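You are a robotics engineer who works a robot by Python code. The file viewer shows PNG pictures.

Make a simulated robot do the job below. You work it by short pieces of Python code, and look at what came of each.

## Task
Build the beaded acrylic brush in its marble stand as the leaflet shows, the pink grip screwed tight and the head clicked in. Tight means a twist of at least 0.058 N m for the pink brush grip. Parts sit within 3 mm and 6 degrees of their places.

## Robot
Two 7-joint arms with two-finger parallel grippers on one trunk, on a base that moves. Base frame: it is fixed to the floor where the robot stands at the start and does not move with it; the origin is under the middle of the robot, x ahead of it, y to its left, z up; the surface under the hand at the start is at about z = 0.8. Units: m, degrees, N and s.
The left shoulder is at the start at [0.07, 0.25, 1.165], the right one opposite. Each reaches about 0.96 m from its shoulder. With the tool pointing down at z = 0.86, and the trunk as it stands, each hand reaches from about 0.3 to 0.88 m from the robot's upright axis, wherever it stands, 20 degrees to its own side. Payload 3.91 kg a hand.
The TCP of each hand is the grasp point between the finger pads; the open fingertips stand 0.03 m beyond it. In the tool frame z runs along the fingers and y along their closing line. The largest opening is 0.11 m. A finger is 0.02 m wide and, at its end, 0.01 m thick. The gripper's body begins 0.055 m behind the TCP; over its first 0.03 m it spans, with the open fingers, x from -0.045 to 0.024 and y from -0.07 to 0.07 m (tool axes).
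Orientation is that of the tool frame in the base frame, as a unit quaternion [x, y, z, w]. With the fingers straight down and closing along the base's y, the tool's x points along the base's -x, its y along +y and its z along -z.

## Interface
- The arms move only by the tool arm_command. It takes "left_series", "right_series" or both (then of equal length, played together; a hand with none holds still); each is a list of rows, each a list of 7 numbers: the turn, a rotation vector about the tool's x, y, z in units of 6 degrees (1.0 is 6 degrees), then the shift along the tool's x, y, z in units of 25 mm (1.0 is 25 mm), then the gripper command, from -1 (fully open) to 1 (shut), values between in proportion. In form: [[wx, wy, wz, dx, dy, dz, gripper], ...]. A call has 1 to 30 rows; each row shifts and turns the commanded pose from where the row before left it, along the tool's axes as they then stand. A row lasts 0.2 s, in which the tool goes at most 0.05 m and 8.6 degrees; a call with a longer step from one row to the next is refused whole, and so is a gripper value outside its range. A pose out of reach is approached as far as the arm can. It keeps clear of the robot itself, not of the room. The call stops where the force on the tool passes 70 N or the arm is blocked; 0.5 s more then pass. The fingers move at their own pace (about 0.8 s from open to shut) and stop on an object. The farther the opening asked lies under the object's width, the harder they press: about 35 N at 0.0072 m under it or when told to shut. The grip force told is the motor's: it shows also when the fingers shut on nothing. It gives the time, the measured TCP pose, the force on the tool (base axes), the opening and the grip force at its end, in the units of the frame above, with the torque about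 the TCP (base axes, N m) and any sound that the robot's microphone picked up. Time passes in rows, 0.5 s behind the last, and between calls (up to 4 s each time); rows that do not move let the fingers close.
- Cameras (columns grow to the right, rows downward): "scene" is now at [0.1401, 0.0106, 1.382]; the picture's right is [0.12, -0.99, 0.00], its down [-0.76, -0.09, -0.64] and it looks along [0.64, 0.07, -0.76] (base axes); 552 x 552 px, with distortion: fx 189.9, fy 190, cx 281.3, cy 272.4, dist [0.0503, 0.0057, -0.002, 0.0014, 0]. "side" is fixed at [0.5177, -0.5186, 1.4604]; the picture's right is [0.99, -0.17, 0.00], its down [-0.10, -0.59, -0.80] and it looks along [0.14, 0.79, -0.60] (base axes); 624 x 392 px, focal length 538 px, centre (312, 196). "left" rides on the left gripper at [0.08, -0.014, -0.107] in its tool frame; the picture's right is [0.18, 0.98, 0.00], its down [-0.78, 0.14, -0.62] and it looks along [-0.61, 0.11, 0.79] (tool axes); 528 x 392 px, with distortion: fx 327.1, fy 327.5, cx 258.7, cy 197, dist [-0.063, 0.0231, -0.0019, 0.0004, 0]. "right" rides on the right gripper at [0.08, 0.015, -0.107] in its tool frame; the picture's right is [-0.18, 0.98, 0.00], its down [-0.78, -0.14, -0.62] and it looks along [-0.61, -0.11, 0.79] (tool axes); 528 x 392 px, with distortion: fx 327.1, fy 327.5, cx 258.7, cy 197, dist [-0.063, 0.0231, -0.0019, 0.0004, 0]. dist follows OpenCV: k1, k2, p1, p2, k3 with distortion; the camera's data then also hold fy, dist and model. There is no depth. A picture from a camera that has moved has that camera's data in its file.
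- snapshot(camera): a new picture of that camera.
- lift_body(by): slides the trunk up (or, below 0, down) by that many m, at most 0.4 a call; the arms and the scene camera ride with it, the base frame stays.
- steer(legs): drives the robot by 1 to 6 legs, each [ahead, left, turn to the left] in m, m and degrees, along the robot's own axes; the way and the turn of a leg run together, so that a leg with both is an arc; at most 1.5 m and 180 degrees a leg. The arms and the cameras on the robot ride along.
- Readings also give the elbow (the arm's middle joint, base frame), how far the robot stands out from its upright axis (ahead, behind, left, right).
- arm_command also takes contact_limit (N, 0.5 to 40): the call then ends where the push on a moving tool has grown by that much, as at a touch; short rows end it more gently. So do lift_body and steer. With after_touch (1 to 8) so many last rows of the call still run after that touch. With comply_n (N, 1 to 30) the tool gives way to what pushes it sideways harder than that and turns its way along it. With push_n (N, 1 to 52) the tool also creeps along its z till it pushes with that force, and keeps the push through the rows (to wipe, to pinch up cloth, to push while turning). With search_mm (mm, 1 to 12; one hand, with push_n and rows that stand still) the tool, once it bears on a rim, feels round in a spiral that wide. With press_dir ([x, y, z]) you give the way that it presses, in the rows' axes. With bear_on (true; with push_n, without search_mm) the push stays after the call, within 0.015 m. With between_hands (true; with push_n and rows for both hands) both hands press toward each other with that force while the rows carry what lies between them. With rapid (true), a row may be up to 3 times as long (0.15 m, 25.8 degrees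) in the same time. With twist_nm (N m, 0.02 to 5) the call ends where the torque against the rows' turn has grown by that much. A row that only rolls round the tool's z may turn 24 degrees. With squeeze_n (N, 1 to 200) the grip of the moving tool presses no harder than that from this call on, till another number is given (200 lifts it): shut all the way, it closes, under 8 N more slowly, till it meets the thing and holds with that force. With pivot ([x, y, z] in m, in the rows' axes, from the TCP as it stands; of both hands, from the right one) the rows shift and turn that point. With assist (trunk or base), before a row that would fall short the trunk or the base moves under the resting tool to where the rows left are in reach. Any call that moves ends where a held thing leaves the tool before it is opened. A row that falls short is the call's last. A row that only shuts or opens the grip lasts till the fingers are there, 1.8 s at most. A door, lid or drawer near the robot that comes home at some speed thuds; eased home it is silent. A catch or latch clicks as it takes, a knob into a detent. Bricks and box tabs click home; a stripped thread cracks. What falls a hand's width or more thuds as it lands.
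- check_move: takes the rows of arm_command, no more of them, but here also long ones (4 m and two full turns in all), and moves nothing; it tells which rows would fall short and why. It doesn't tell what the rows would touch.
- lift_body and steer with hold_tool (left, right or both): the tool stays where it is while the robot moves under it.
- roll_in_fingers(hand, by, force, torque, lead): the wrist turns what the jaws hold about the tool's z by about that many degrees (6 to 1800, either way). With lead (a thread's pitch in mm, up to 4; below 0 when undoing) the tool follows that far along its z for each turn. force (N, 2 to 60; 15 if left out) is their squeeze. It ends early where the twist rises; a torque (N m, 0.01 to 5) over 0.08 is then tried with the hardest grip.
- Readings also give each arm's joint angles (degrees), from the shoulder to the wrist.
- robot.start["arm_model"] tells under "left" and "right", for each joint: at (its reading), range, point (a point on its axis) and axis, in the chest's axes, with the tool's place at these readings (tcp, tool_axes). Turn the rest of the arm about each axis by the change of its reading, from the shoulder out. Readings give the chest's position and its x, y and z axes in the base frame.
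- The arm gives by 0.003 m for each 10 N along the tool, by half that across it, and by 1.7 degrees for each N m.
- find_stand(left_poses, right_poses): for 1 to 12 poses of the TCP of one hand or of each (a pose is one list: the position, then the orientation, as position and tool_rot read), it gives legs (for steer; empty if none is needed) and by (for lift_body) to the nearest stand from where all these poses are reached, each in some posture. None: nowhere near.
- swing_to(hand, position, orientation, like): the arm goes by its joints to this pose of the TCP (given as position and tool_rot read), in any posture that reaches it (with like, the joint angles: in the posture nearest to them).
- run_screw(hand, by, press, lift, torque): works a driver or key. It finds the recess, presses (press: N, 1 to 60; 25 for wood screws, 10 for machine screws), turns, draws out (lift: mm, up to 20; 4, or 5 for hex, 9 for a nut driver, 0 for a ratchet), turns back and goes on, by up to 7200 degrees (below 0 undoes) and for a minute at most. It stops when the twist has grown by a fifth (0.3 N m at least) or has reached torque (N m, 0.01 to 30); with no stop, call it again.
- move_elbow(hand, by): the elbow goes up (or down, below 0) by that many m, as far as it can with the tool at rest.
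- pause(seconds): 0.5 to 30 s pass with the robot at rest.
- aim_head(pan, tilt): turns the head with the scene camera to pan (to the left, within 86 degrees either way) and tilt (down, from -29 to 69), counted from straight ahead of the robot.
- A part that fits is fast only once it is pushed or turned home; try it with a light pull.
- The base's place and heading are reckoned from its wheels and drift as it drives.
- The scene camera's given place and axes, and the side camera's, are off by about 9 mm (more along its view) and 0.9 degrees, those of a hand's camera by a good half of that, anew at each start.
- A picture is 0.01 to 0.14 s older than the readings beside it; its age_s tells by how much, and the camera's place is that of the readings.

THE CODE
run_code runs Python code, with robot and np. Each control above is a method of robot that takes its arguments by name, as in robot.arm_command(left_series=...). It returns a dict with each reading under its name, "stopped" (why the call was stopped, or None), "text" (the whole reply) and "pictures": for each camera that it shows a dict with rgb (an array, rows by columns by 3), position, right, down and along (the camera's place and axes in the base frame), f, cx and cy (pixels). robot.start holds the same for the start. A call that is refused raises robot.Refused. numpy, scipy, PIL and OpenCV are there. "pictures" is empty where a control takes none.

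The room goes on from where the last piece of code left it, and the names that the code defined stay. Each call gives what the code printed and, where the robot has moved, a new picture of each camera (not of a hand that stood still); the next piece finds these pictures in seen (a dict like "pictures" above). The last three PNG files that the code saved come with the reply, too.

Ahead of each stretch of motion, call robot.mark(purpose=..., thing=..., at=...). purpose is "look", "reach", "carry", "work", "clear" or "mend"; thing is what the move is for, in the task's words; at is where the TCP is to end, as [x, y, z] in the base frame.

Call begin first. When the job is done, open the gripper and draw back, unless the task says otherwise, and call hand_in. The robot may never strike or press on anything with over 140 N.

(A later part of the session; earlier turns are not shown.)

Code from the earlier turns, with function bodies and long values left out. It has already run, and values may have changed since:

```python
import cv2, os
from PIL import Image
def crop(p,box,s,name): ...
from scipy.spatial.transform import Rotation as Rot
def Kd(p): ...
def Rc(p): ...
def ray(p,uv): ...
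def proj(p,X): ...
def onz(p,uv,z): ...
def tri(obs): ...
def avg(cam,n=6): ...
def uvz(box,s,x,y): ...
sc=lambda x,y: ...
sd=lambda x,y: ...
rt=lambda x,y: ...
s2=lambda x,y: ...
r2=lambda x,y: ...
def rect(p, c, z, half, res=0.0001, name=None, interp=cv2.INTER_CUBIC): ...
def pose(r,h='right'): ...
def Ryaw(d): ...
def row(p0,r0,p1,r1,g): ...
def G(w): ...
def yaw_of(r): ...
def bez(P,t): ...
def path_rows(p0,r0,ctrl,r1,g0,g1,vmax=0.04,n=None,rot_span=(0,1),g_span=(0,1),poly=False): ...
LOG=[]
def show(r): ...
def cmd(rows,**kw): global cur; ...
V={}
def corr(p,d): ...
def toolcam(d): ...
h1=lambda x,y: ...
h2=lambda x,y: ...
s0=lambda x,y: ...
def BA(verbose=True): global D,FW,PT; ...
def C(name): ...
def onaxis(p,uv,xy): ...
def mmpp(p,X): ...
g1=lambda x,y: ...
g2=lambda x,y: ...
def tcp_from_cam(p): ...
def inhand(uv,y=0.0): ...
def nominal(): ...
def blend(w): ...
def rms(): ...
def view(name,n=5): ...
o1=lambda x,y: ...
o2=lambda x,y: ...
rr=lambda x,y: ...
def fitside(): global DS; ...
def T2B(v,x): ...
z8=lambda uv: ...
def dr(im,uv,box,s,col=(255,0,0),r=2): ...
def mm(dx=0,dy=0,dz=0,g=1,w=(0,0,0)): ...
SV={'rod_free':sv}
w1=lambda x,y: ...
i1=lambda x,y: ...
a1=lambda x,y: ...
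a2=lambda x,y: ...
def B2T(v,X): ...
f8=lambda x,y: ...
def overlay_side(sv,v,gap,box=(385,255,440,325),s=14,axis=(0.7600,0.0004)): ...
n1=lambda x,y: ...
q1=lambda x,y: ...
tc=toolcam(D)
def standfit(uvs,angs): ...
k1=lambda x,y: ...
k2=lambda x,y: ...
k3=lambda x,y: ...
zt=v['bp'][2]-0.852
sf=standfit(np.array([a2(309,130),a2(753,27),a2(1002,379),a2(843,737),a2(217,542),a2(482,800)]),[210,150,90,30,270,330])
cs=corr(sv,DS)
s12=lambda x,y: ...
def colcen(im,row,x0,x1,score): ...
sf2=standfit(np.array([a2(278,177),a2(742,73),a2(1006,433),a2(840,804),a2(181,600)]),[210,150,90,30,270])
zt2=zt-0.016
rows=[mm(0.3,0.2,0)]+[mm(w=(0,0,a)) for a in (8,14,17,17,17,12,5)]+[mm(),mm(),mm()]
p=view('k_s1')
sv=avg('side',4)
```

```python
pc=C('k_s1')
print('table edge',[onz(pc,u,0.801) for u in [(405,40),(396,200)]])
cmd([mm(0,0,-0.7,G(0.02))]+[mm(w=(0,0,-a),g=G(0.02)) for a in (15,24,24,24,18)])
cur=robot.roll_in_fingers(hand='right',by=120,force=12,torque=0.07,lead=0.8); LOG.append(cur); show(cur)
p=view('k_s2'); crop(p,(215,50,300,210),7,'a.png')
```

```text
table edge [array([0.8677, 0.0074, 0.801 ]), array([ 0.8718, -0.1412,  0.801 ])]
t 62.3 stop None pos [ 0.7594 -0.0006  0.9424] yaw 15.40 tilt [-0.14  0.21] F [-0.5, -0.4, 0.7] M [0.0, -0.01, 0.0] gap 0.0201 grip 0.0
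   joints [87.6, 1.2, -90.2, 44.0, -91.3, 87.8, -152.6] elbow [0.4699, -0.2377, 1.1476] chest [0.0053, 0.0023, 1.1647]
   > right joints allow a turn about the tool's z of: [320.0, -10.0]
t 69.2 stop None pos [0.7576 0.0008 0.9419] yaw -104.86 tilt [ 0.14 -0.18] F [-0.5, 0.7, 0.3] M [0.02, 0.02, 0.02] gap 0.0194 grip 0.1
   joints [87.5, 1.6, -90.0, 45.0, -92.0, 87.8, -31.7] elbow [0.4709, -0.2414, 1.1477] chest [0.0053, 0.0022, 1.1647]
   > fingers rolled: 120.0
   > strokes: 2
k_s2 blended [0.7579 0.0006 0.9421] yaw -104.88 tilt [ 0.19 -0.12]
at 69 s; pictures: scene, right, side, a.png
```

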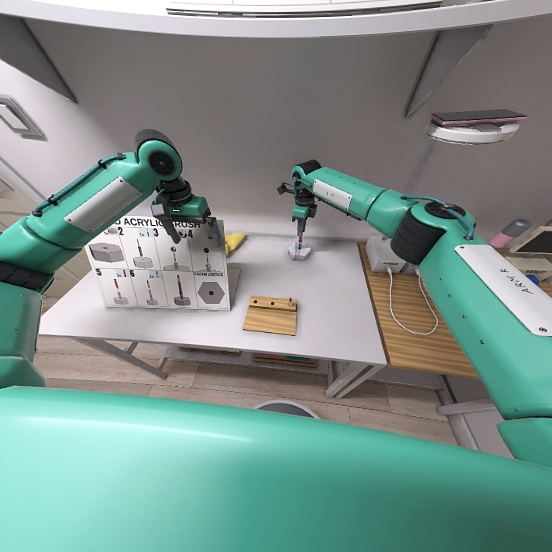

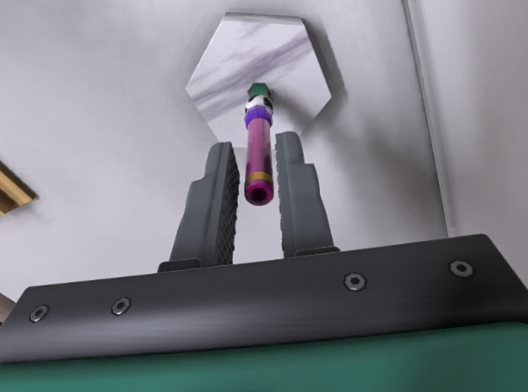

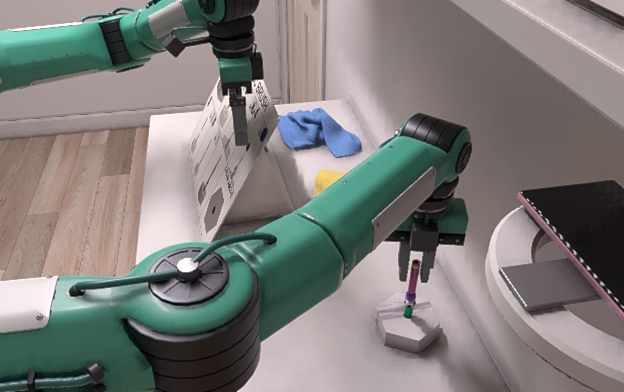

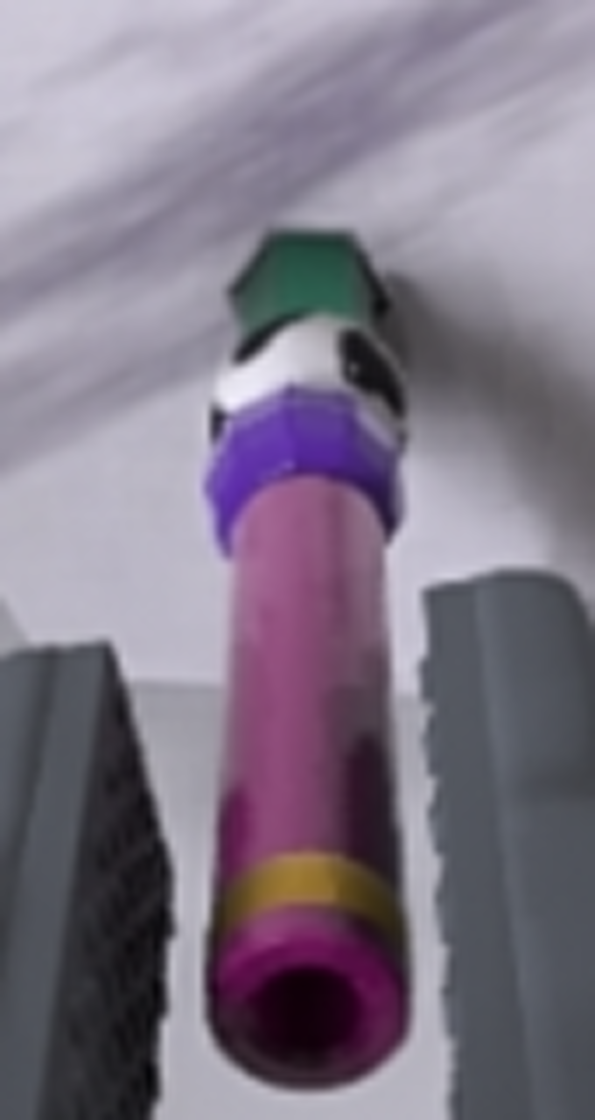

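```python
v=V['k_s2']
zt=v['bp'][2]-0.9415
for dz in (-0.0007,0,0.0007):
    a=onz(tc,k3(308,1008),zt+dz); b=onz(tc,k3(311,476),zt+0.0594+dz)-[0.006,0.0012,0]; print(dz,a,b,T2B(v,a),T2B(v,b))
crop(v,(160,0,350,170),6,'c.png')
sv=avg('side',6); SV['k_s2']=sv; crop(sv,(392,250,436,325),14,'b.png')
print(cur['text'])
```

```text
-0.0007 [-0.0001  0.0011 -0.0001] [-0.0008  0.0009  0.0593] [0.7589 0.0002 0.9422] [ 0.7587 -0.0005  0.8828]
0 [-0.0007  0.001   0.0006] [-0.0011  0.0008  0.06  ] [ 0.7587 -0.0003  0.9415] [ 0.7586 -0.0008  0.8821]
0.0007 [-0.0012  0.0009  0.0013] [-0.0014  0.0008  0.0607] [ 0.7584 -0.0008  0.9408] [ 0.7585 -0.0011  0.8814]
clock: 69.2
left_position: [0.5336, 0.2943, 1.0526]
left_tool_rot: [0.0, 1.0, 0.0, -0.001]
left_wrist_force: [0.2, -0.8, 0.0]
left_mean force: [0.16, 0.23, -0.16]
left_moment: [-0.01, 0.01, 0.01]
left_finger_gap: 0.1101
left_grip_force: 0.1
left_joint angles: [70.1, 51.7, -51.5, 111.4, 86.1, -115.2, 54.7]
left_elbow: [0.3183, 0.5555, 1.0897]
right_position: [0.7576, 0.0008, 0.9419]
right_tool_rot: [0.793, 0.61, 0.0, 0.002]
right_wrist_force: [-0.5, 0.7, 0.3]
right_mean force: [0.33, 0.0, 0.02]
right_moment: [0.02, 0.02, 0.02]
right_finger_gap: 0.0194
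right_grip_force: 0.1
right_joint angles: [87.5, 1.6, -90.0, 45.0, -92.0, 87.8, -31.7]
right_elbow: [0.4709, -0.2414, 1.1477]
trunk travel left (down, up): [-0.601, 0.339]
robot x, y, heading: [-0.0008, -0.0038, -0.1]
stands out: [0.818, 0.29, 0.641, 0.313]
chest position: [0.0053, 0.0022, 1.1647]
chest axes: [[1.0, 0.0, -0.0045], [0.0, 1.0, -0.0014], [0.0045, 0.0014, 1.0]]
head pan, tilt: [6.7, 49.7]
fingers rolled: 120.0
strokes: 2
at 69 s; pictures: c.png, b.png
```

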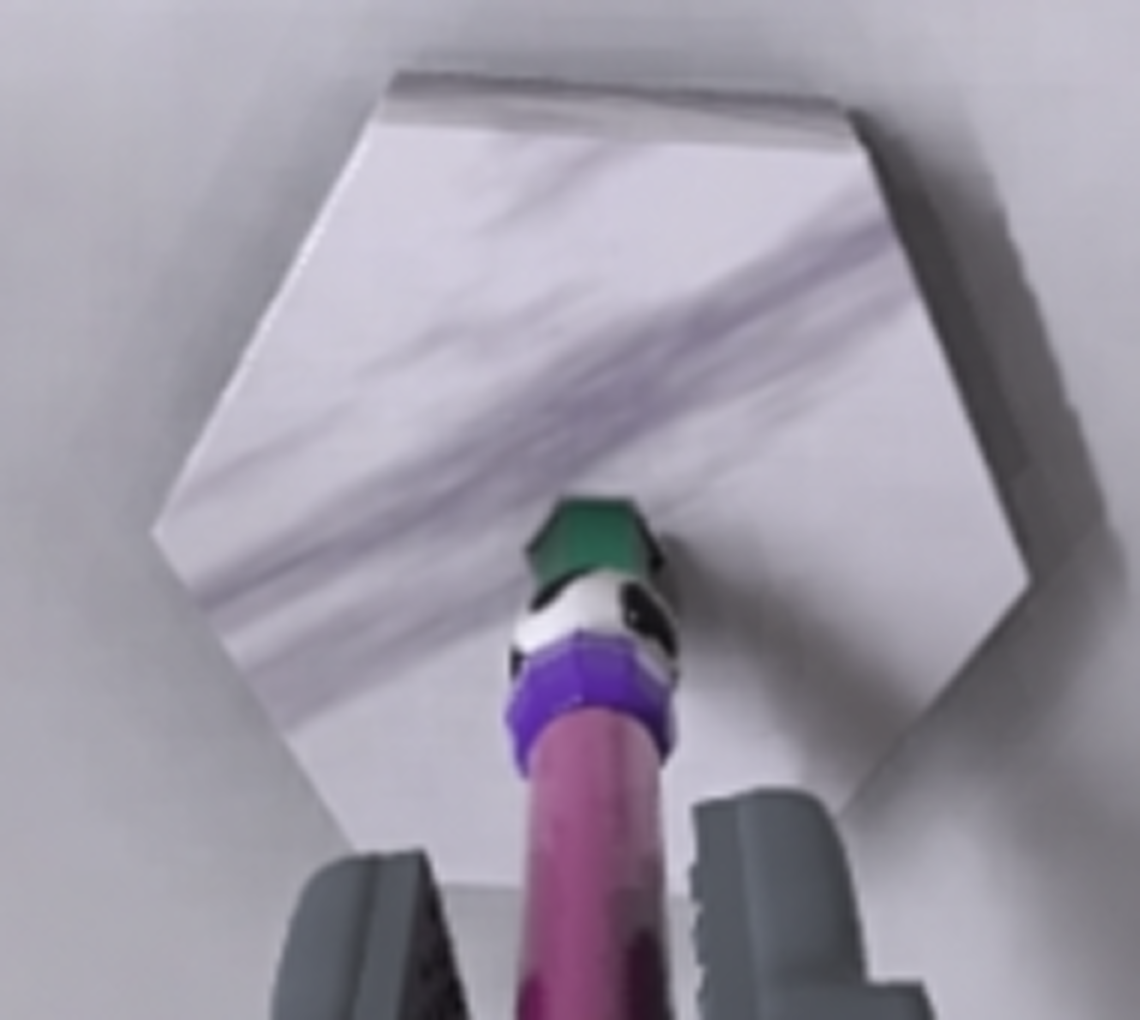

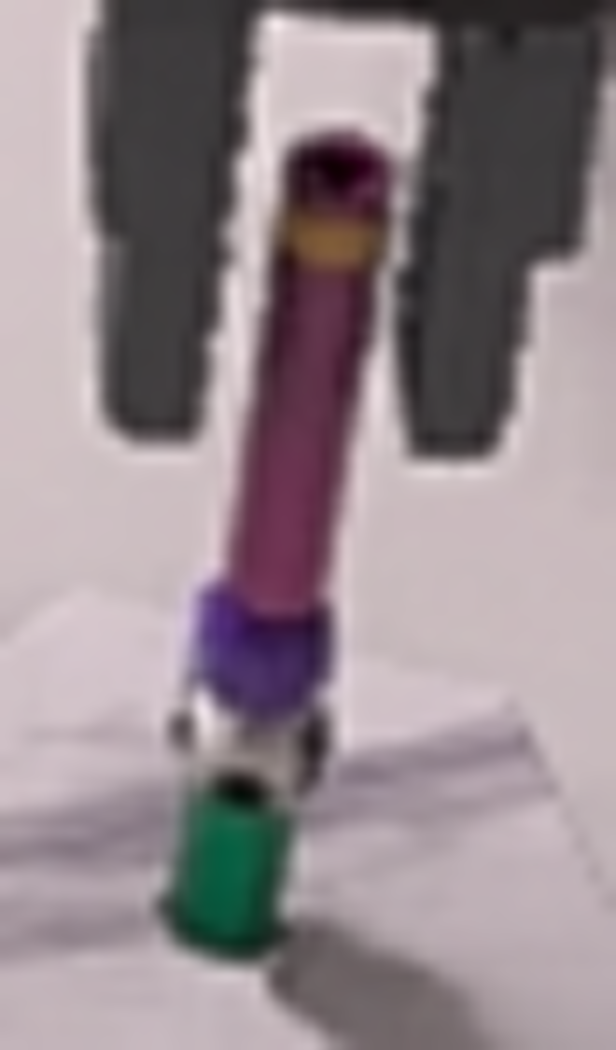

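```python
def brief(r):
    p,R=pose(r); print('t',r['clock'],'|',r['stopped'],'|',p,'yaw %.1f'%yaw_of(R),'F',r['right_wrist_force'],'M',r['right_moment'],'gap',r['right_finger_gap'],r['right_grip_force'],[l for l in r['text'].split('\n') if 'sound' in l.lower() or 'click' in l.lower() or 'crack' in l.lower()])
def cmdq(rows,**kw):
    global cur
    cur=robot.arm_command(right_series=rows,**kw); LOG.append(cur); brief(cur); return cur
def back(shift=(0,0,0),opened=False,to=15,sq=12):
    ang=to-yaw_of(pose(cur)[1]); n=int(np.ceil(ang/23.5))
    rows=[] if opened else [mm(g=G(0.02))]
    rows+=[mm(*(shift if i==0 else (0,0,0)),w=(0,0,-ang/n),g=G(0.02)) for i in range(n)]
    rows+=[mm(g=1)]
    return cmdq(rows,squeeze_n=sq)
def fwd(steps=(10,16,18,18,18,18,14,8),tw=0.065,push=3):
    return cmdq([mm(w=(0,0,a)) for a in steps],push_n=push,twist_nm=tw)
back((-0.3,0.8,-0.3),opened=True); fwd()
if not cur['stopped']:
    back((0,0,-0.7)); fwd()
p=view('k_s4'); crop(p,(215,50,300,210),7,'a.png')
sv=avg('side',6); SV['k_s4']=sv; crop(sv,(392,250,436,325),14,'b.png')
```

```text
t 71.7 | None | [ 0.7609 -0.0003  0.943 ] yaw 15.1 F [0.2, -1.0, 0.2] M [-0.02, -0.05, -0.01] gap 0.0116 14.4 []
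t 73.7 | None | [ 0.7605 -0.0001  0.9427] yaw -105.3 F [1.0, -0.9, 2.5] M [-0.01, -0.08, 0.05] gap 0.0115 14.2 []
t 76.7 | None | [ 0.7594 -0.0012  0.9414] yaw 15.4 F [0.3, -0.8, 0.9] M [-0.03, 0.02, 0.0] gap 0.0112 15.5 []
t 78.8 | None | [ 0.7593 -0.0013  0.9411] yaw -105.3 F [1.2, -0.5, 3.3] M [-0.05, -0.1, 0.03] gap 0.0112 15.7 []
k_s4 blended [ 0.76   -0.0008  0.9409] yaw -105.28 tilt [ 0.02 -0.07]
at 79 s; pictures: scene, right, side, a.png, b.png
```

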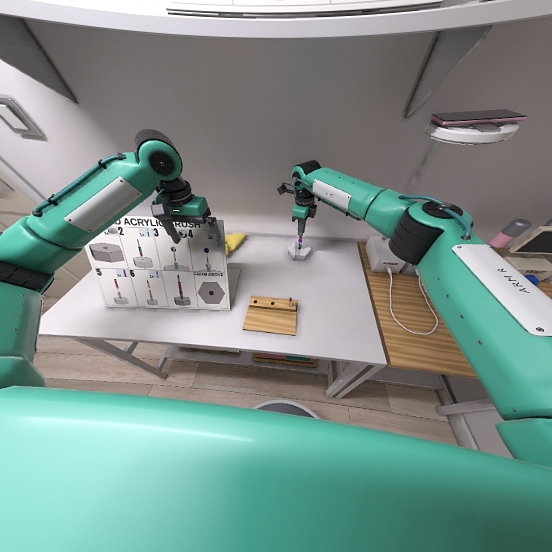

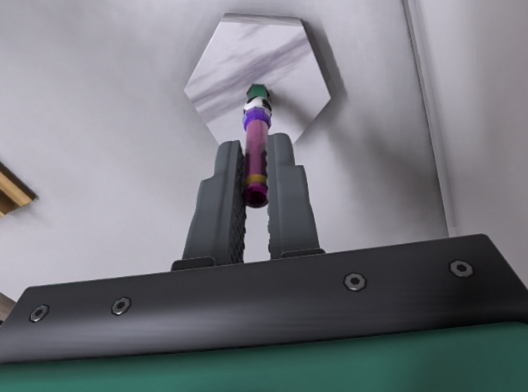

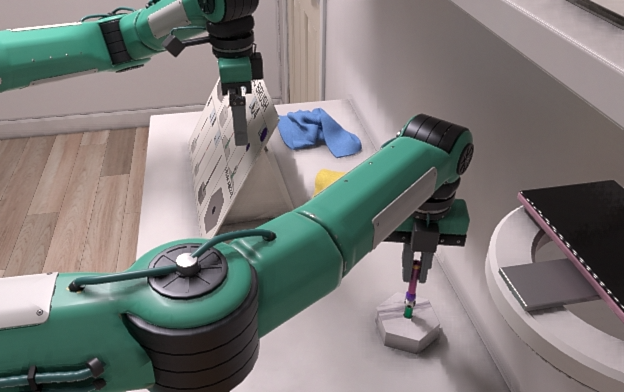

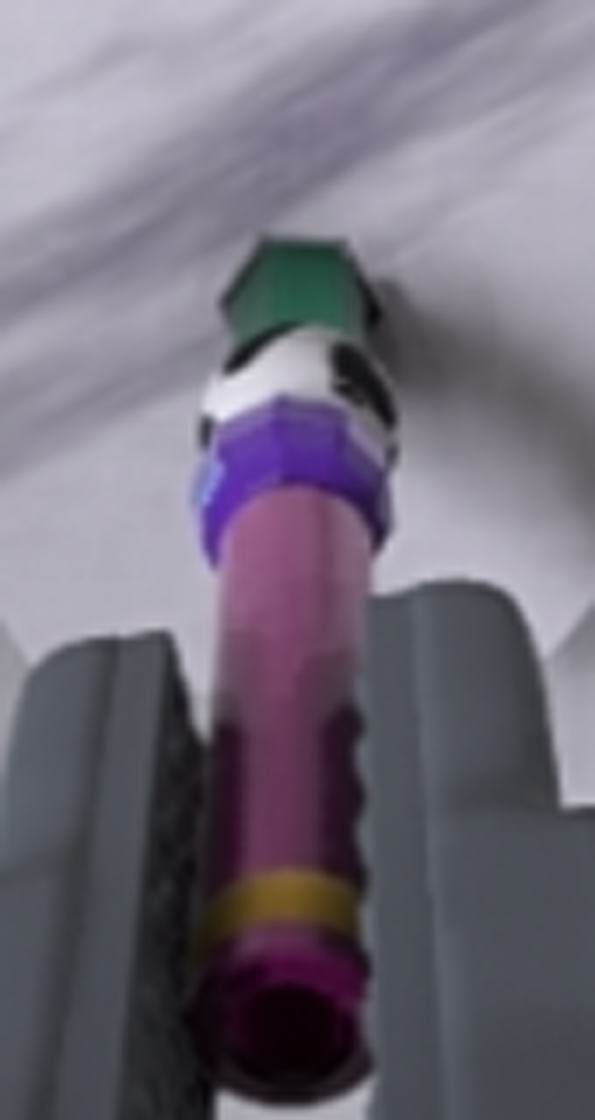

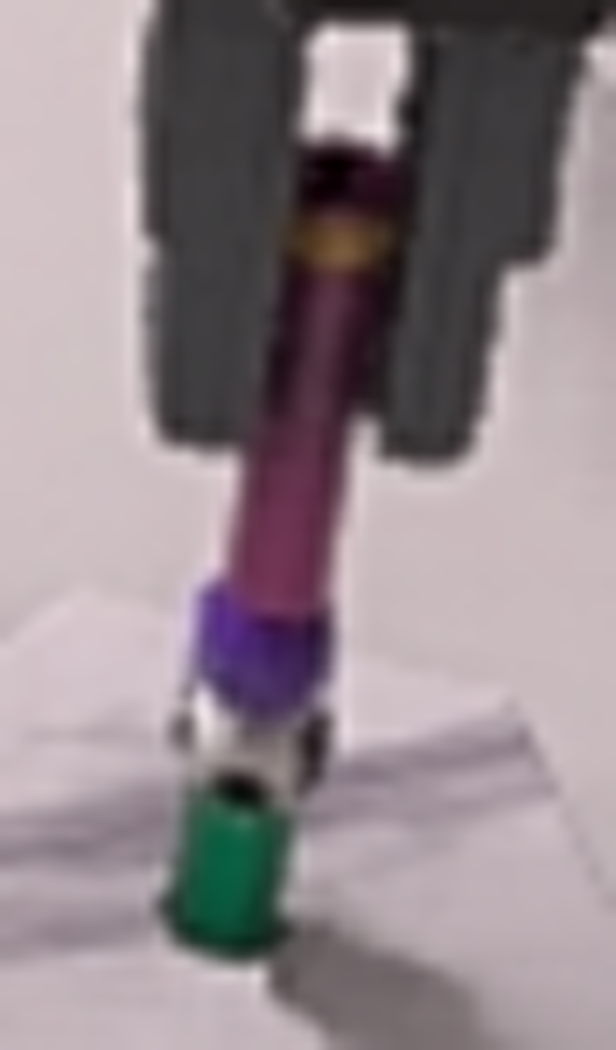

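```python
def prof(im,r0,r1,colf):
    rows=np.arange(r0,r1,0.1); out=[]
    for r_ in rows:
        c=colf(r_); out.append(np.mean([cv2.getRectSubPix(im.astype(np.float32),(1,1),(float(c+d),float(r_)))[0,0] for d in (-1,0,1)],0))
    return rows,np.array(out)
colf=lambda r_: 411.3+(293-r_)*0.14
import matplotlib; matplotlib.use('Agg'); import matplotlib.pyplot as plt
fig,ax=plt.subplots(2,1,figsize=(12,9))
for k in ('k_touch','k_s1','k_s2','k_s4'):
    rws,o=prof(SV[k]['rgb'],286,302,colf); ax[0].plot(rws,o[:,0],label=k)
    rws,o=prof(SV[k]['rgb'],256,274,colf); ax[1].plot(rws,o[:,1],label=k)
ax[0].legend(); ax[0].grid(); ax[1].grid(); plt.savefig('a.png',dpi=80)
cs=corr(sv,DS); print(proj(cs,[0.7595,0,0.88]),proj(cs,[0.7595,0,0.881]))
```

```text
Traceback (most recent call last):
  File "code48", line 8, in <module>
    import matplotlib; matplotlib.use('Agg'); import matplotlib.pyplot as plt
    ^^^^^^^^^^^^^^^^^
ModuleNotFoundError: No module named 'matplotlib'
at 79 s; pictures: none, as the robot has not moved
```

```python
def pinkrow(im):
    rws,o=prof(im,289,298,colf); R=o[:,0]; hi=R[:15].mean(); lo=R[45:].min(); i=np.argmax(R<(hi+lo)/2); 
    rb=rws[i-1]+0.1*(R[i-1]-(hi+lo)/2)/(R[i-1]-R[i])
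    rws,o=prof(im,263,272,colf); g=o[:,1]-o[:,2]; g=np.clip(g-0.3*g.max(),0,None)
    return round(rb,2),round(float((g*rws).sum()/max(g.sum(),1e-6)),2)
for k in ('k_touch','k_s1','k_s2','k_s4'): print(k,pinkrow(SV[k]['rgb']))
cs=corr(sv,DS); print(proj(cs,[0.7595,0,0.88]),proj(cs,[0.7595,0,0.881]))
Image.fromarray(np.hstack([cv2.resize(np.ascontiguousarray(SV[k]['rgb'][282:322,400:422]),None,fx=16,fy=16,interpolation=cv2.INTER_CUBIC) for k in ('k_touch','k_s1','k_s2','k_s4')])).save('a.png')
Image.fromarray(np.hstack([cv2.resize(np.ascontiguousarray(V[k]['rgb'][76:136,240:276]),None,fx=10,fy=10,interpolation=cv2.INTER_CUBIC) for k in ('k_touch','k_s1','k_s2','k_s4')])).save('b.png')
```

```text
k_touch (np.float64(293.46), 0.0)
k_s1 (np.float64(293.47), 266.62)
k_s2 (np.float64(293.55), 266.84)
k_s4 (np.float64(293.57), 267.03)
[410.9917 293.1279] [411.0685 292.6572]
at 79 s; pictures: a.png, b.png
```

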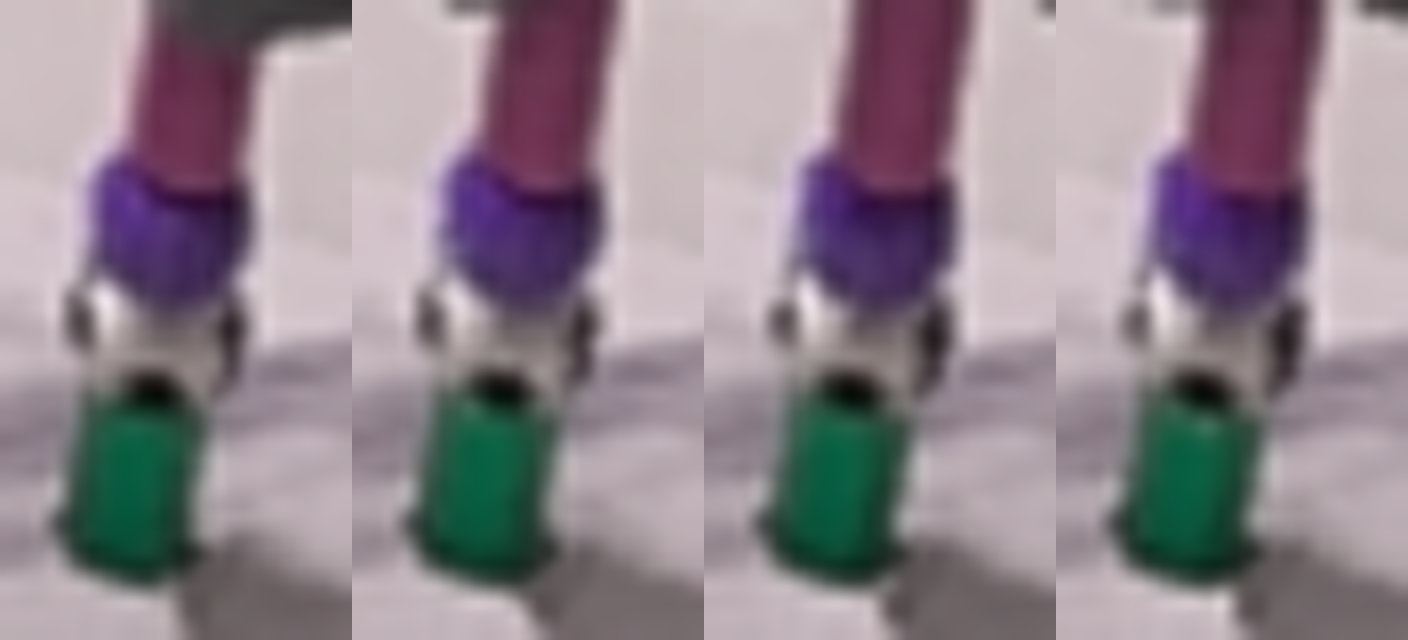

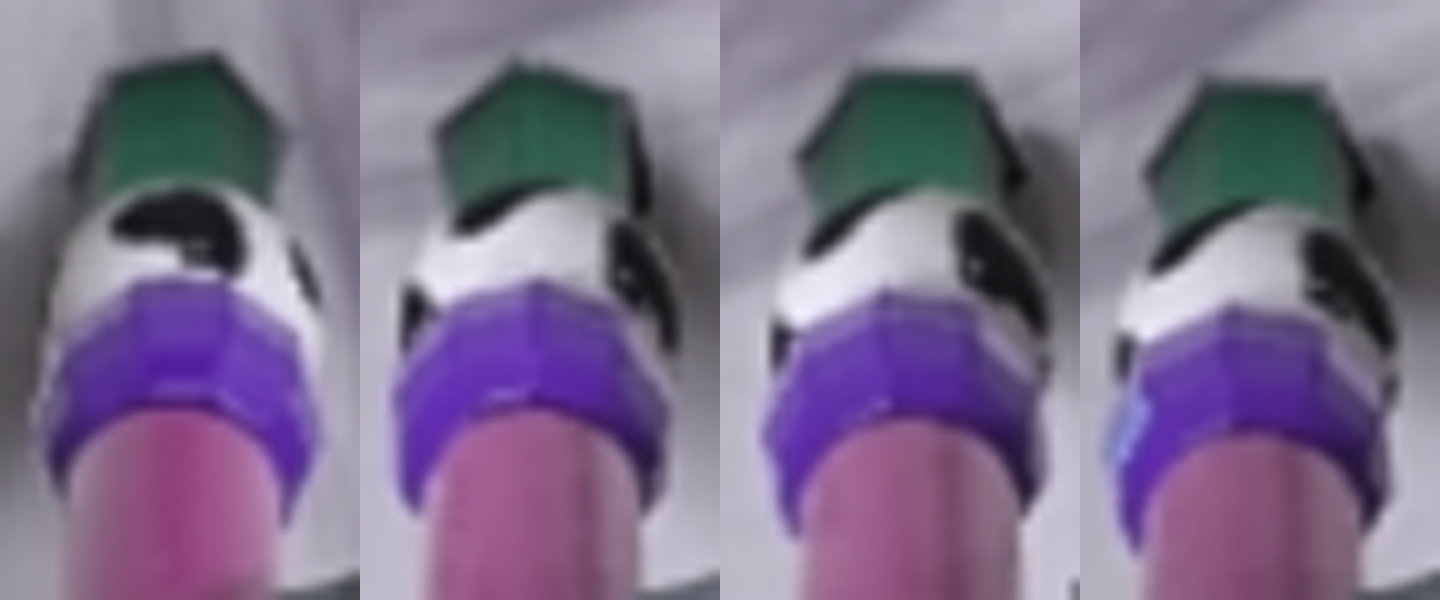

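```python
turned=450
for i in range(4):
    back((0,0,-1.2),to=26); y0=yaw_of(pose(cur)[1])
    fwd(steps=(10,18,21,21,21,21,17,9)); turned+=y0-yaw_of(pose(cur)[1])
    sv=avg('side',3); print('turned',round(turned),pinkrow(sv['rgb']))
    if cur['stopped']: break
p=view('k_s8'); crop(p,(215,50,300,210),7,'a.png')
sv=avg('side',6); SV['k_s8']=sv; crop(sv,(370,230,460,360),8,'b.png')
```

```text
t 81.8 | None | [ 0.7608 -0.0006  0.9403] yaw 26.6 F [-1.4, 0.1, 0.7] M [0.02, 0.05, -0.01] gap 0.0112 13.1 []
t 84.0 | None | [ 0.7605 -0.0003  0.9399] yaw -111.5 F [0.3, -1.2, 3.5] M [-0.11, 0.03, -0.01] gap 0.0111 12.4 []
turned 588 (np.float64(294.04), 267.32)
t 87.0 | None | [ 0.7605 -0.0002  0.9398] yaw 26.2 F [0.3, -0.7, 0.6] M [-0.05, -0.12, -0.03] gap 0.0112 14.2 []
t 89.1 | None | [ 0.7592 -0.0017  0.9384] yaw -112.2 F [0.5, -0.1, 2.5] M [-0.1, -0.05, 0.01] gap 0.0111 13.9 []
turned 727 (np.float64(294.33), 267.52)
t 92.0 | None | [0.7582 0.0002 0.9398] yaw 25.9 F [-0.7, -0.7, -0.8] M [-0.05, 0.0, -0.01] gap 0.0113 12.4 []
t 94.1 | None | [ 0.759  -0.0004  0.9394] yaw -111.8 F [1.2, 0.9, 3.9] M [0.05, -0.06, 0.05] gap 0.011 12.2 []
turned 864 (np.float64(294.32), 267.22)
t 96.8 | None | [ 0.7593 -0.0006  0.9391] yaw 26.2 F [0.1, -0.5, 1.2] M [-0.02, -0.11, -0.04] gap 0.0113 13.9 []
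t 98.9 | None | [0.7589 0.0005 0.9396] yaw -112.4 F [0.3, -1.1, 1.6] M [-0.11, -0.11, 0.0] gap 0.0112 13.9 []
turned 1003 (np.float64(294.52), 267.65)
k_s8 blended [0.7587 0.0006 0.9394] yaw -112.43 tilt [0.41 0.11]
at 99 s; pictures: scene, right, side, a.png, b.png
```

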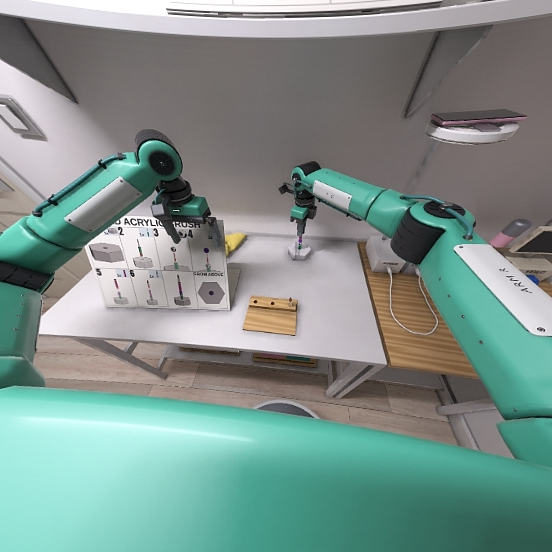

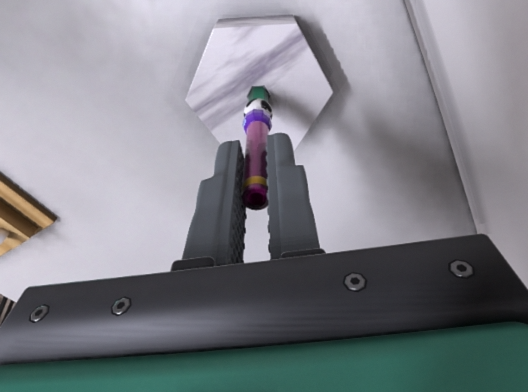

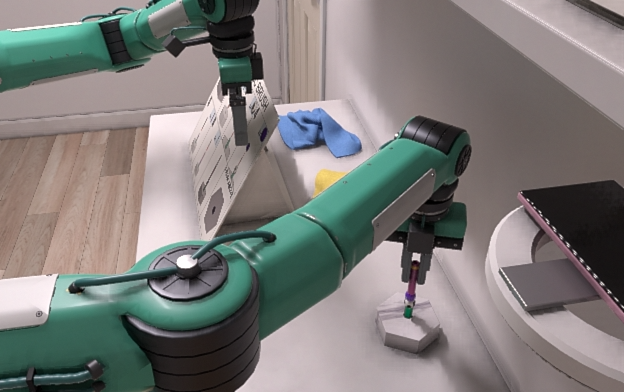

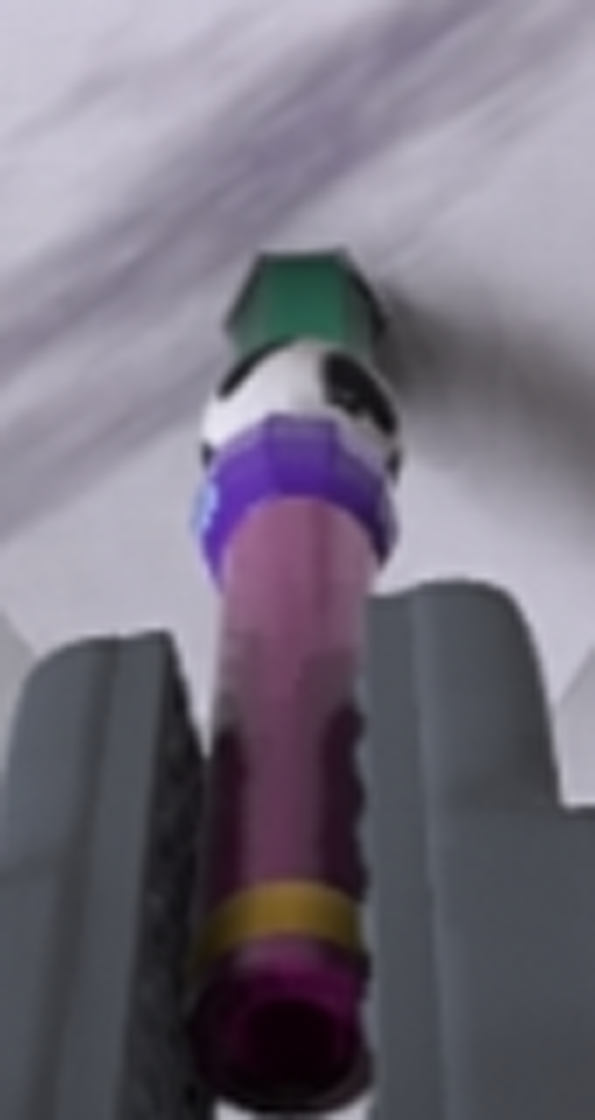

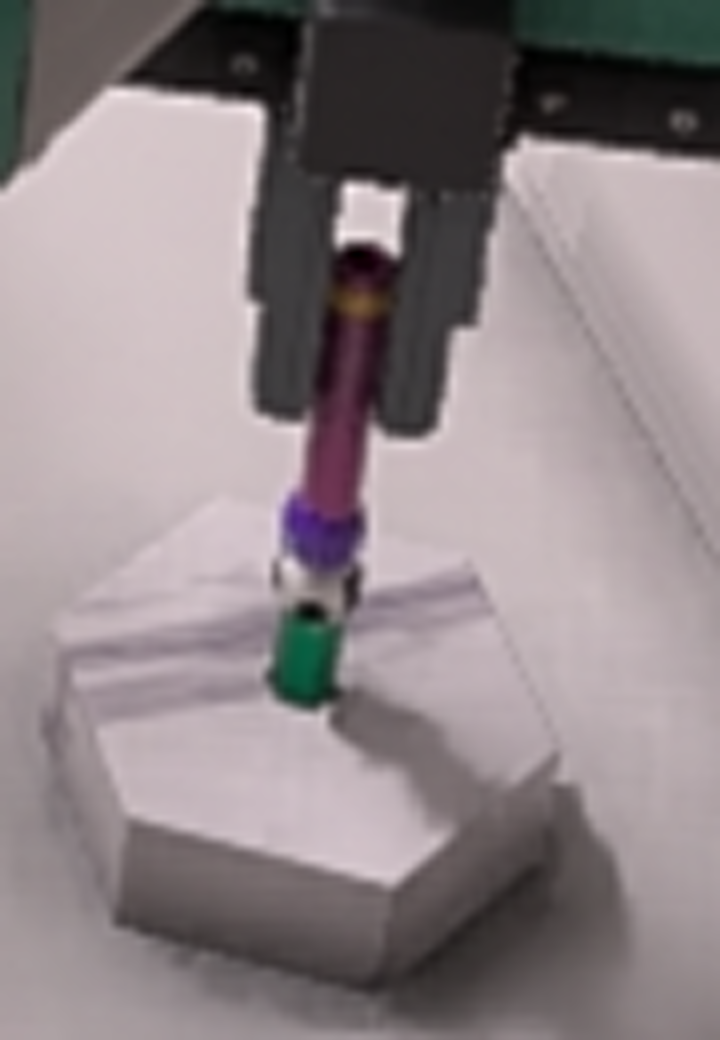

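```python
for i in range(3):
    back((0,0,-1.2),to=26); y0=yaw_of(pose(cur)[1])
    fwd(steps=(8,)+(12,)*10+(9,),push=5); turned+=y0-yaw_of(pose(cur)[1])
    sv=avg('side',3); print('turned',round(turned),pinkrow(sv['rgb']))
    if cur['stopped']: break
print(cur['text'])
p=view('k_s11'); crop(p,(215,50,300,210),7,'a.png')
sv=avg('side',6); SV['k_s11']=sv; crop(sv,(370,230,460,360),8,'b.png')
```

```text
t 101.8 | None | [0.7581 0.0002 0.9386] yaw 26.6 F [1.0, -0.5, 0.0] M [-0.06, -0.11, 0.0] gap 0.0117 12.3 []
t 104.7 | None | [0.7592 0.0013 0.9379] yaw -110.6 F [0.5, -1.1, 4.7] M [0.0, -0.13, 0.01] gap 0.0116 12.0 []
turned 1140 (np.float64(294.49), 267.61)
t 107.6 | None | [ 0.758  -0.0006  0.9368] yaw 26.2 F [1.8, -0.9, 0.1] M [-0.12, -0.11, 0.01] gap 0.0112 12.5 []
t 110.4 | None | [0.7587 0.0019 0.9365] yaw -110.8 F [0.7, -1.2, 4.6] M [-0.08, -0.17, -0.01] gap 0.0111 12.7 []
turned 1277 (np.float64(294.38), 267.39)
t 113.5 | None | [0.7595 0.0005 0.9338] yaw 25.8 F [0.3, -0.9, 0.4] M [-0.15, -0.03, 0.01] gap 0.0114 10.7 []
t 116.5 | None | [0.7585 0.0028 0.9335] yaw -111.4 F [0.5, -0.7, 2.7] M [-0.04, -0.07, 0.04] gap 0.0113 10.3 []
turned 1414 (np.float64(294.26), 267.1)
clock: 116.5
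left_position: [0.5334, 0.2941, 1.0527]
left_tool_rot: [0.0, 1.0, 0.0, -0.001]
left_wrist_force: [-0.8, -0.3, -0.2]
left_moment: [0.01, 0.02, 0.0]
left_finger_gap: 0.1101
left_grip_force: 0.0
left_joint angles: [70.1, 51.7, -51.5, 111.4, 86.1, -115.2, 54.7]
left_elbow: [0.3183, 0.5555, 1.0897]
right_position: [0.7585, 0.0028, 0.9335]
right_tool_rot: [0.826, 0.563, 0.004, 0.003]
right_wrist_force: [0.5, -0.7, 2.7]
right_moment: [-0.04, -0.07, 0.04]
right_finger_gap: 0.0113
right_grip_force: 10.3
right_joint angles: [87.5, 1.3, -91.8, 44.6, -90.8, 86.3, -25.3]
right_elbow: [0.4718, -0.2394, 1.1453]
right joints allow a turn about the tool's z of: [200.0, -140.0]
trunk travel left (down, up): [-0.601, 0.339]
robot x, y, heading: [-0.0008, -0.0038, -0.1]
stands out: [0.824, 0.29, 0.641, 0.312]
chest position: [0.0049, 0.0021, 1.1647]
chest axes: [[1.0, -0.0001, -0.0041], [0.0001, 1.0, -0.0013], [0.0041, 0.0013, 1.0]]
head pan, tilt: [6.7, 49.7]
k_s11 blended [0.7588 0.0027 0.9337] yaw -111.46 tilt [0.53 0.01]
at 116 s; pictures: scene, right, side, a.png, b.png
```

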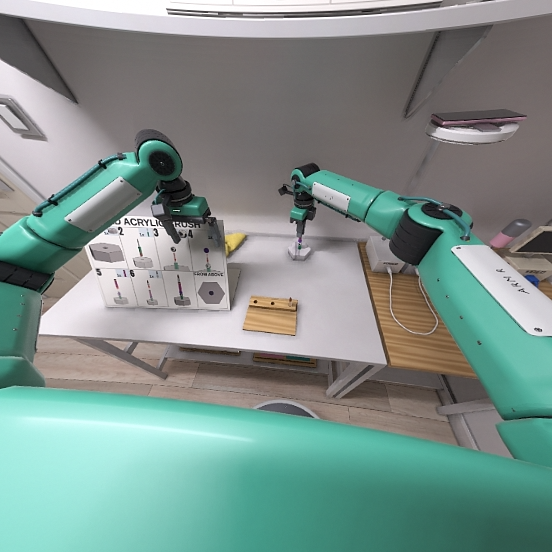

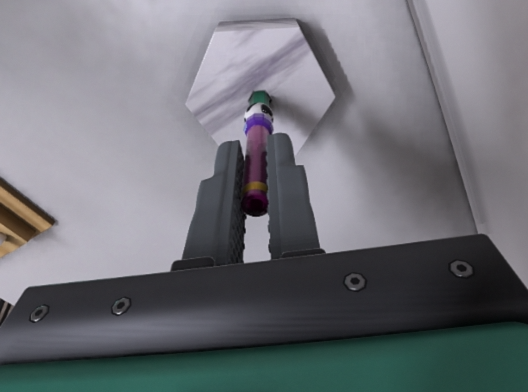

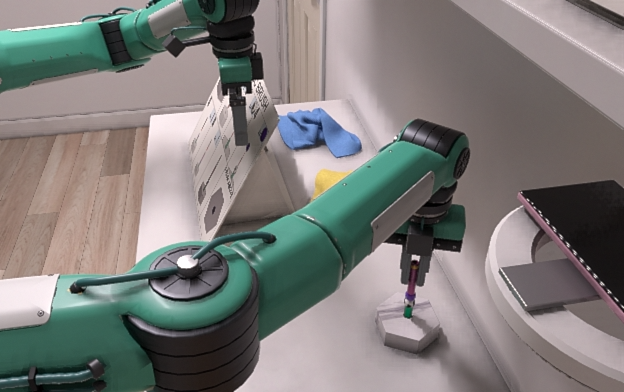

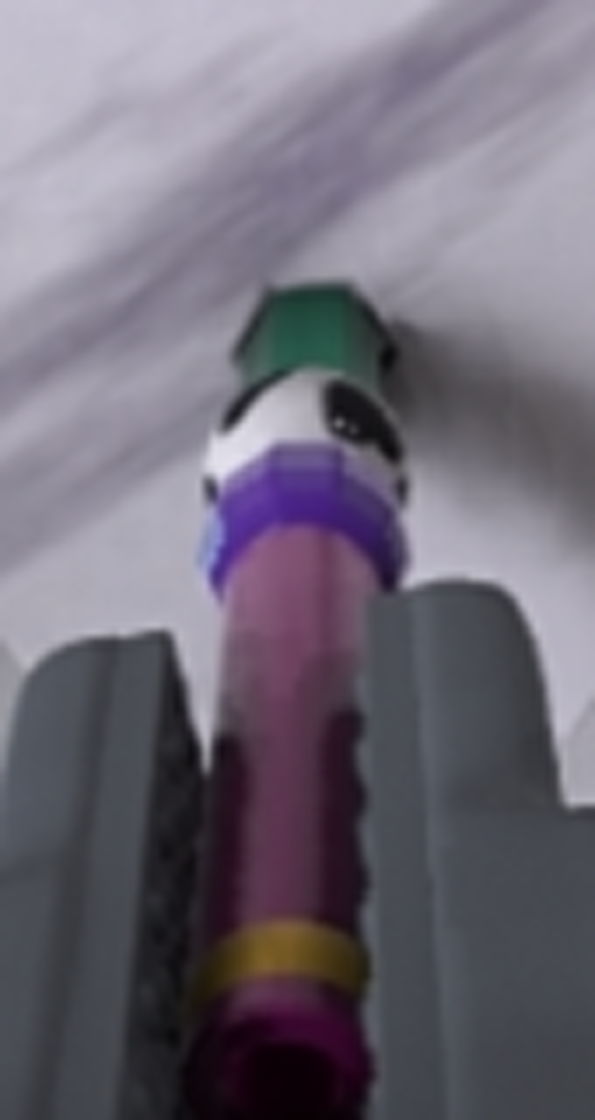

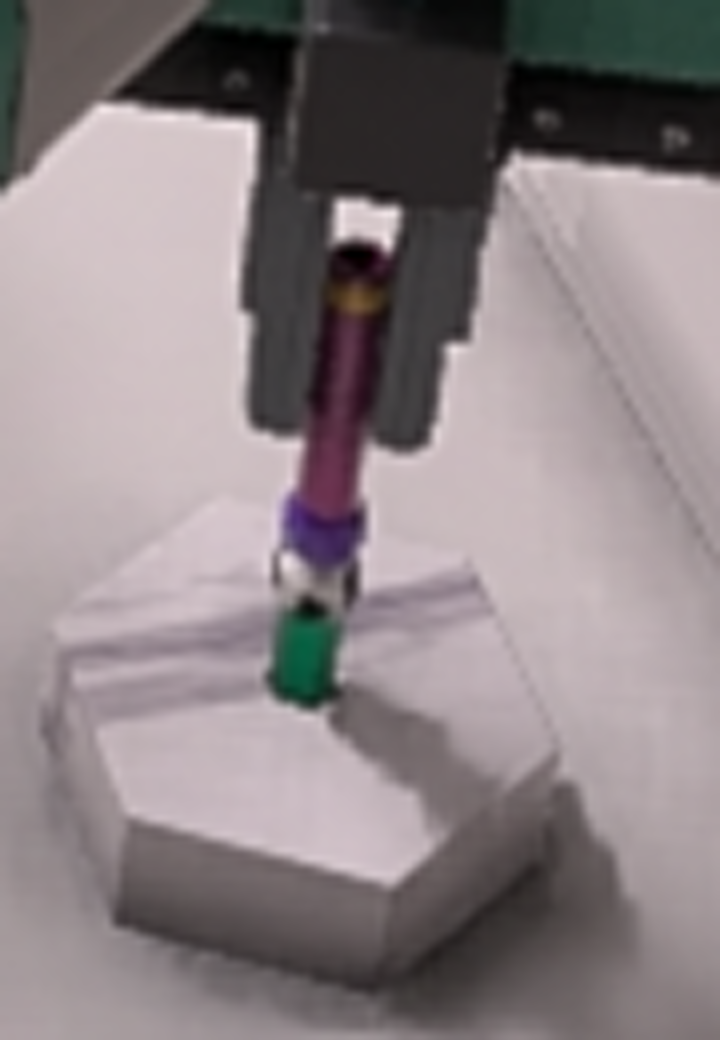

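```python
AX=np.array([0.7595,-0.0002])
def back2(z=0.938,to=26,sq=12,gain=0.8):
    p0,r0=pose(cur); y0=yaw_of(r0); ang=to-y0; n=int(np.ceil(ang/23.5))
    pre=max(0,cur['right_wrist_force'][2])*0.0003
    d=np.r_[(AX-p0[:2])*gain,z-p0[2]+pre]
    # shift and level in the opening row, roll in the rest
    rl=Ryaw(y0); rl=r0*Rot.from_rotvec((r0.inv()*rl).as_rotvec()*gain)
    rows=[mm(g=G(0.02)),row(p0,r0,p0+d,rl,G(0.02))]
    rows[1][2]=-8/6; ang-=8; n=int(np.ceil(ang/23.5))
    rows+=[mm(w=(0,0,-ang/n),g=G(0.02)) for i in range(n)]+[mm(g=1)]
    return cmdq(rows,squeeze_n=sq)
for i in range(2):
    back2(sq=14); y0=yaw_of(pose(cur)[1])
    fwd(steps=(8,)+(12,)*10+(9,),push=4); turned+=y0-yaw_of(pose(cur)[1])
    sv=avg('side',3); print('turned',round(turned),pinkrow(sv['rgb']))
    if cur['stopped']: break
p=view('k_s13'); crop(p,(215,50,300,220),7,'a.png')
sv=avg('side',6); SV['k_s13']=sv; crop(sv,(370,230,460,360),8,'b.png')
```

```text
t 120.1 | None | [ 0.7581 -0.001   0.9372] yaw 26.2 F [-1.3, -0.4, 1.3] M [-0.02, 0.14, 0.0] gap 0.011 16.0 []
t 121.9 | stopped in row 6 (right hand): the torque grew by the amount asked; the commanded pose is now the measured one | [ 0.7591 -0.0011  0.936 ] yaw -28.5 F [-0.1, 0.7, 0.6] M [0.04, -0.05, 0.02] gap 0.011 15.6 []
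turned 1469 (np.float64(295.58), 0.0)
k_s13 blended [ 0.759  -0.0013  0.9359] yaw -28.48 tilt [-0.49  0.58]
at 122 s; pictures: scene, right, side, a.png, b.png
```

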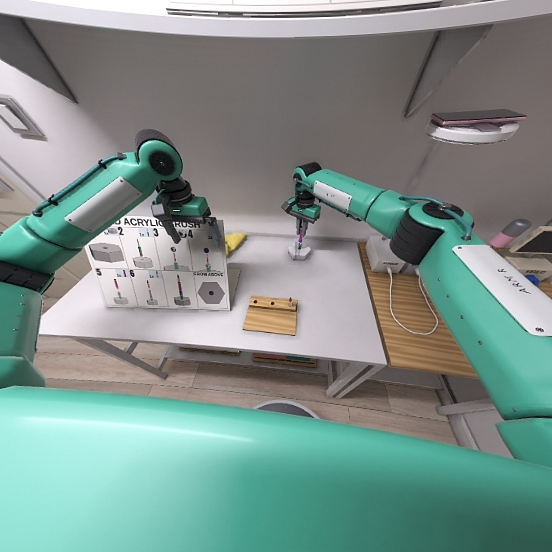

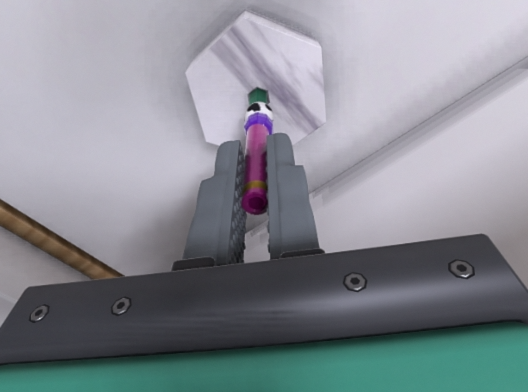

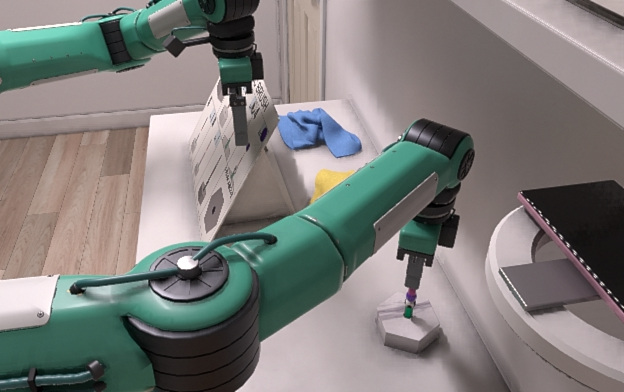

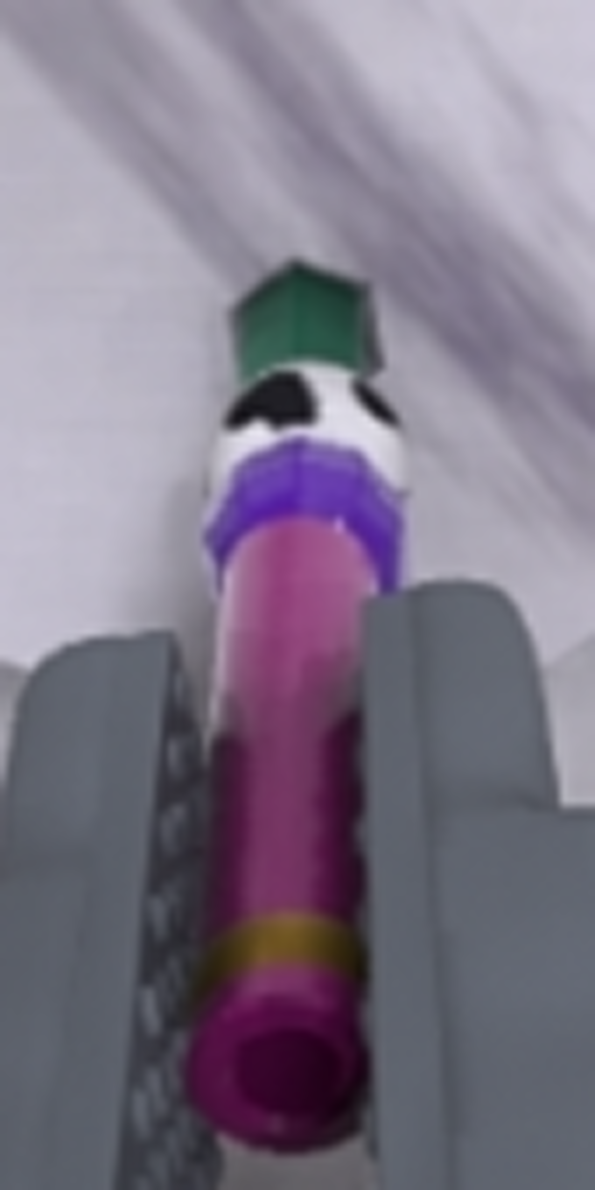

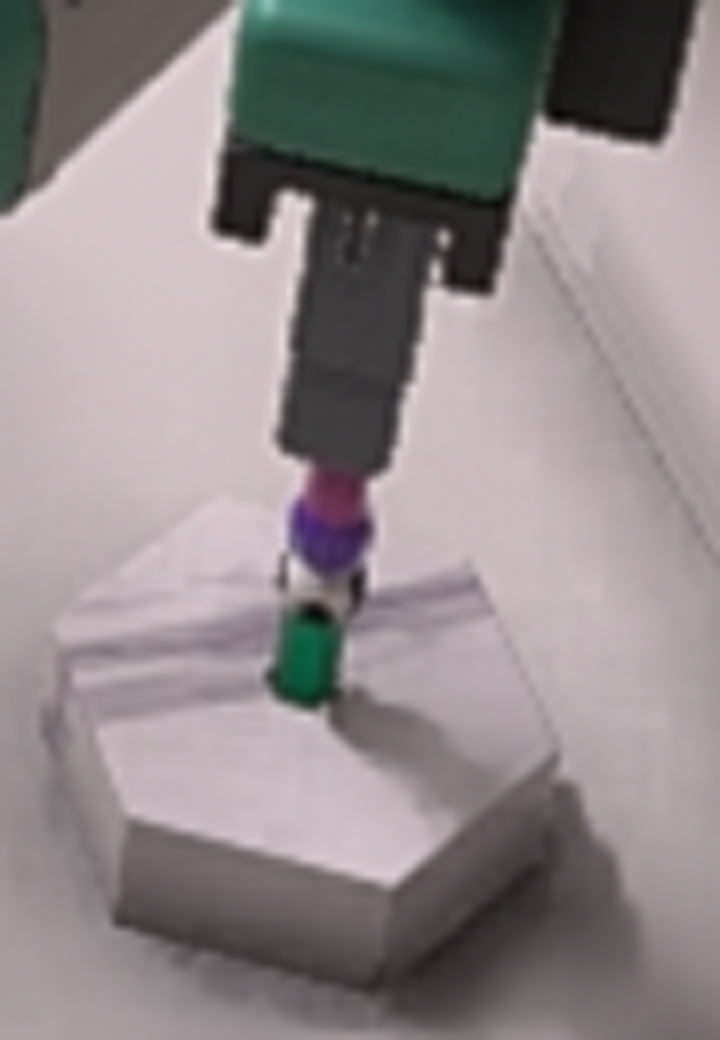

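```python
cmdq([mm(w=(0,0,1.5))]*4+[mm()]*2,push_n=5,twist_nm=0.11)
Ms=[cur['right_moment'][2]]
if not cur['stopped']:
    for i in range(3):
        cur=robot.pause(seconds=0.5); Ms.append(cur['right_moment'][2])
print(Ms,np.mean(Ms)); print(cur['text'])
sv=avg('side',4); SV['k_t1']=sv; crop(sv,(370,230,460,360),8,'b.png')
```

```text
t 124.0 | None | [0.7582 0.0004 0.9357] yaw -34.7 F [1.6, 0.9, 5.1] M [0.01, -0.1, 0.04] gap 0.0109 15.3 []
[0.04, 0.04, 0.08, 0.03] 0.0475
clock: 125.5
left_position: [0.5334, 0.2944, 1.0527]
left_tool_rot: [0.0, 1.0, 0.0, -0.001]
left_wrist_force: [0.2, -0.3, 1.1]
left_mean force: [-0.4, 0.03, -0.05]
left_moment: [-0.04, -0.01, -0.01]
left_finger_gap: 0.1101
left_grip_force: 0.0
left_joint angles: [70.1, 51.7, -51.5, 111.4, 86.1, -115.2, 54.7]
left_elbow: [0.3183, 0.5555, 1.0897]
right_position: [0.7582, 0.0004, 0.9357]
right_tool_rot: [0.298, 0.954, 0.004, -0.003]
right_wrist_force: [1.2, 0.8, 4.1]
right_mean force: [0.52, 0.52, 4.49]
right_moment: [0.03, -0.08, 0.03]
right_finger_gap: 0.0109
right_grip_force: 15.5
right_joint angles: [87.5, 1.5, -91.5, 44.3, -90.2, 86.7, -102.4]
right_elbow: [0.4684, -0.2418, 1.1458]
trunk travel left (down, up): [-0.601, 0.339]
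robot x, y, heading: [-0.0008, -0.0038, -0.1]
stands out: [0.814, 0.29, 0.641, 0.313]
chest position: [0.0047, 0.0014, 1.1655]
chest axes: [[1.0, 0.0, -0.0041], [0.0, 1.0, -0.0014], [0.0041, 0.0014, 1.0]]
head pan, tilt: [6.7, 49.7]
at 126 s; pictures: scene, right, side, b.png
```

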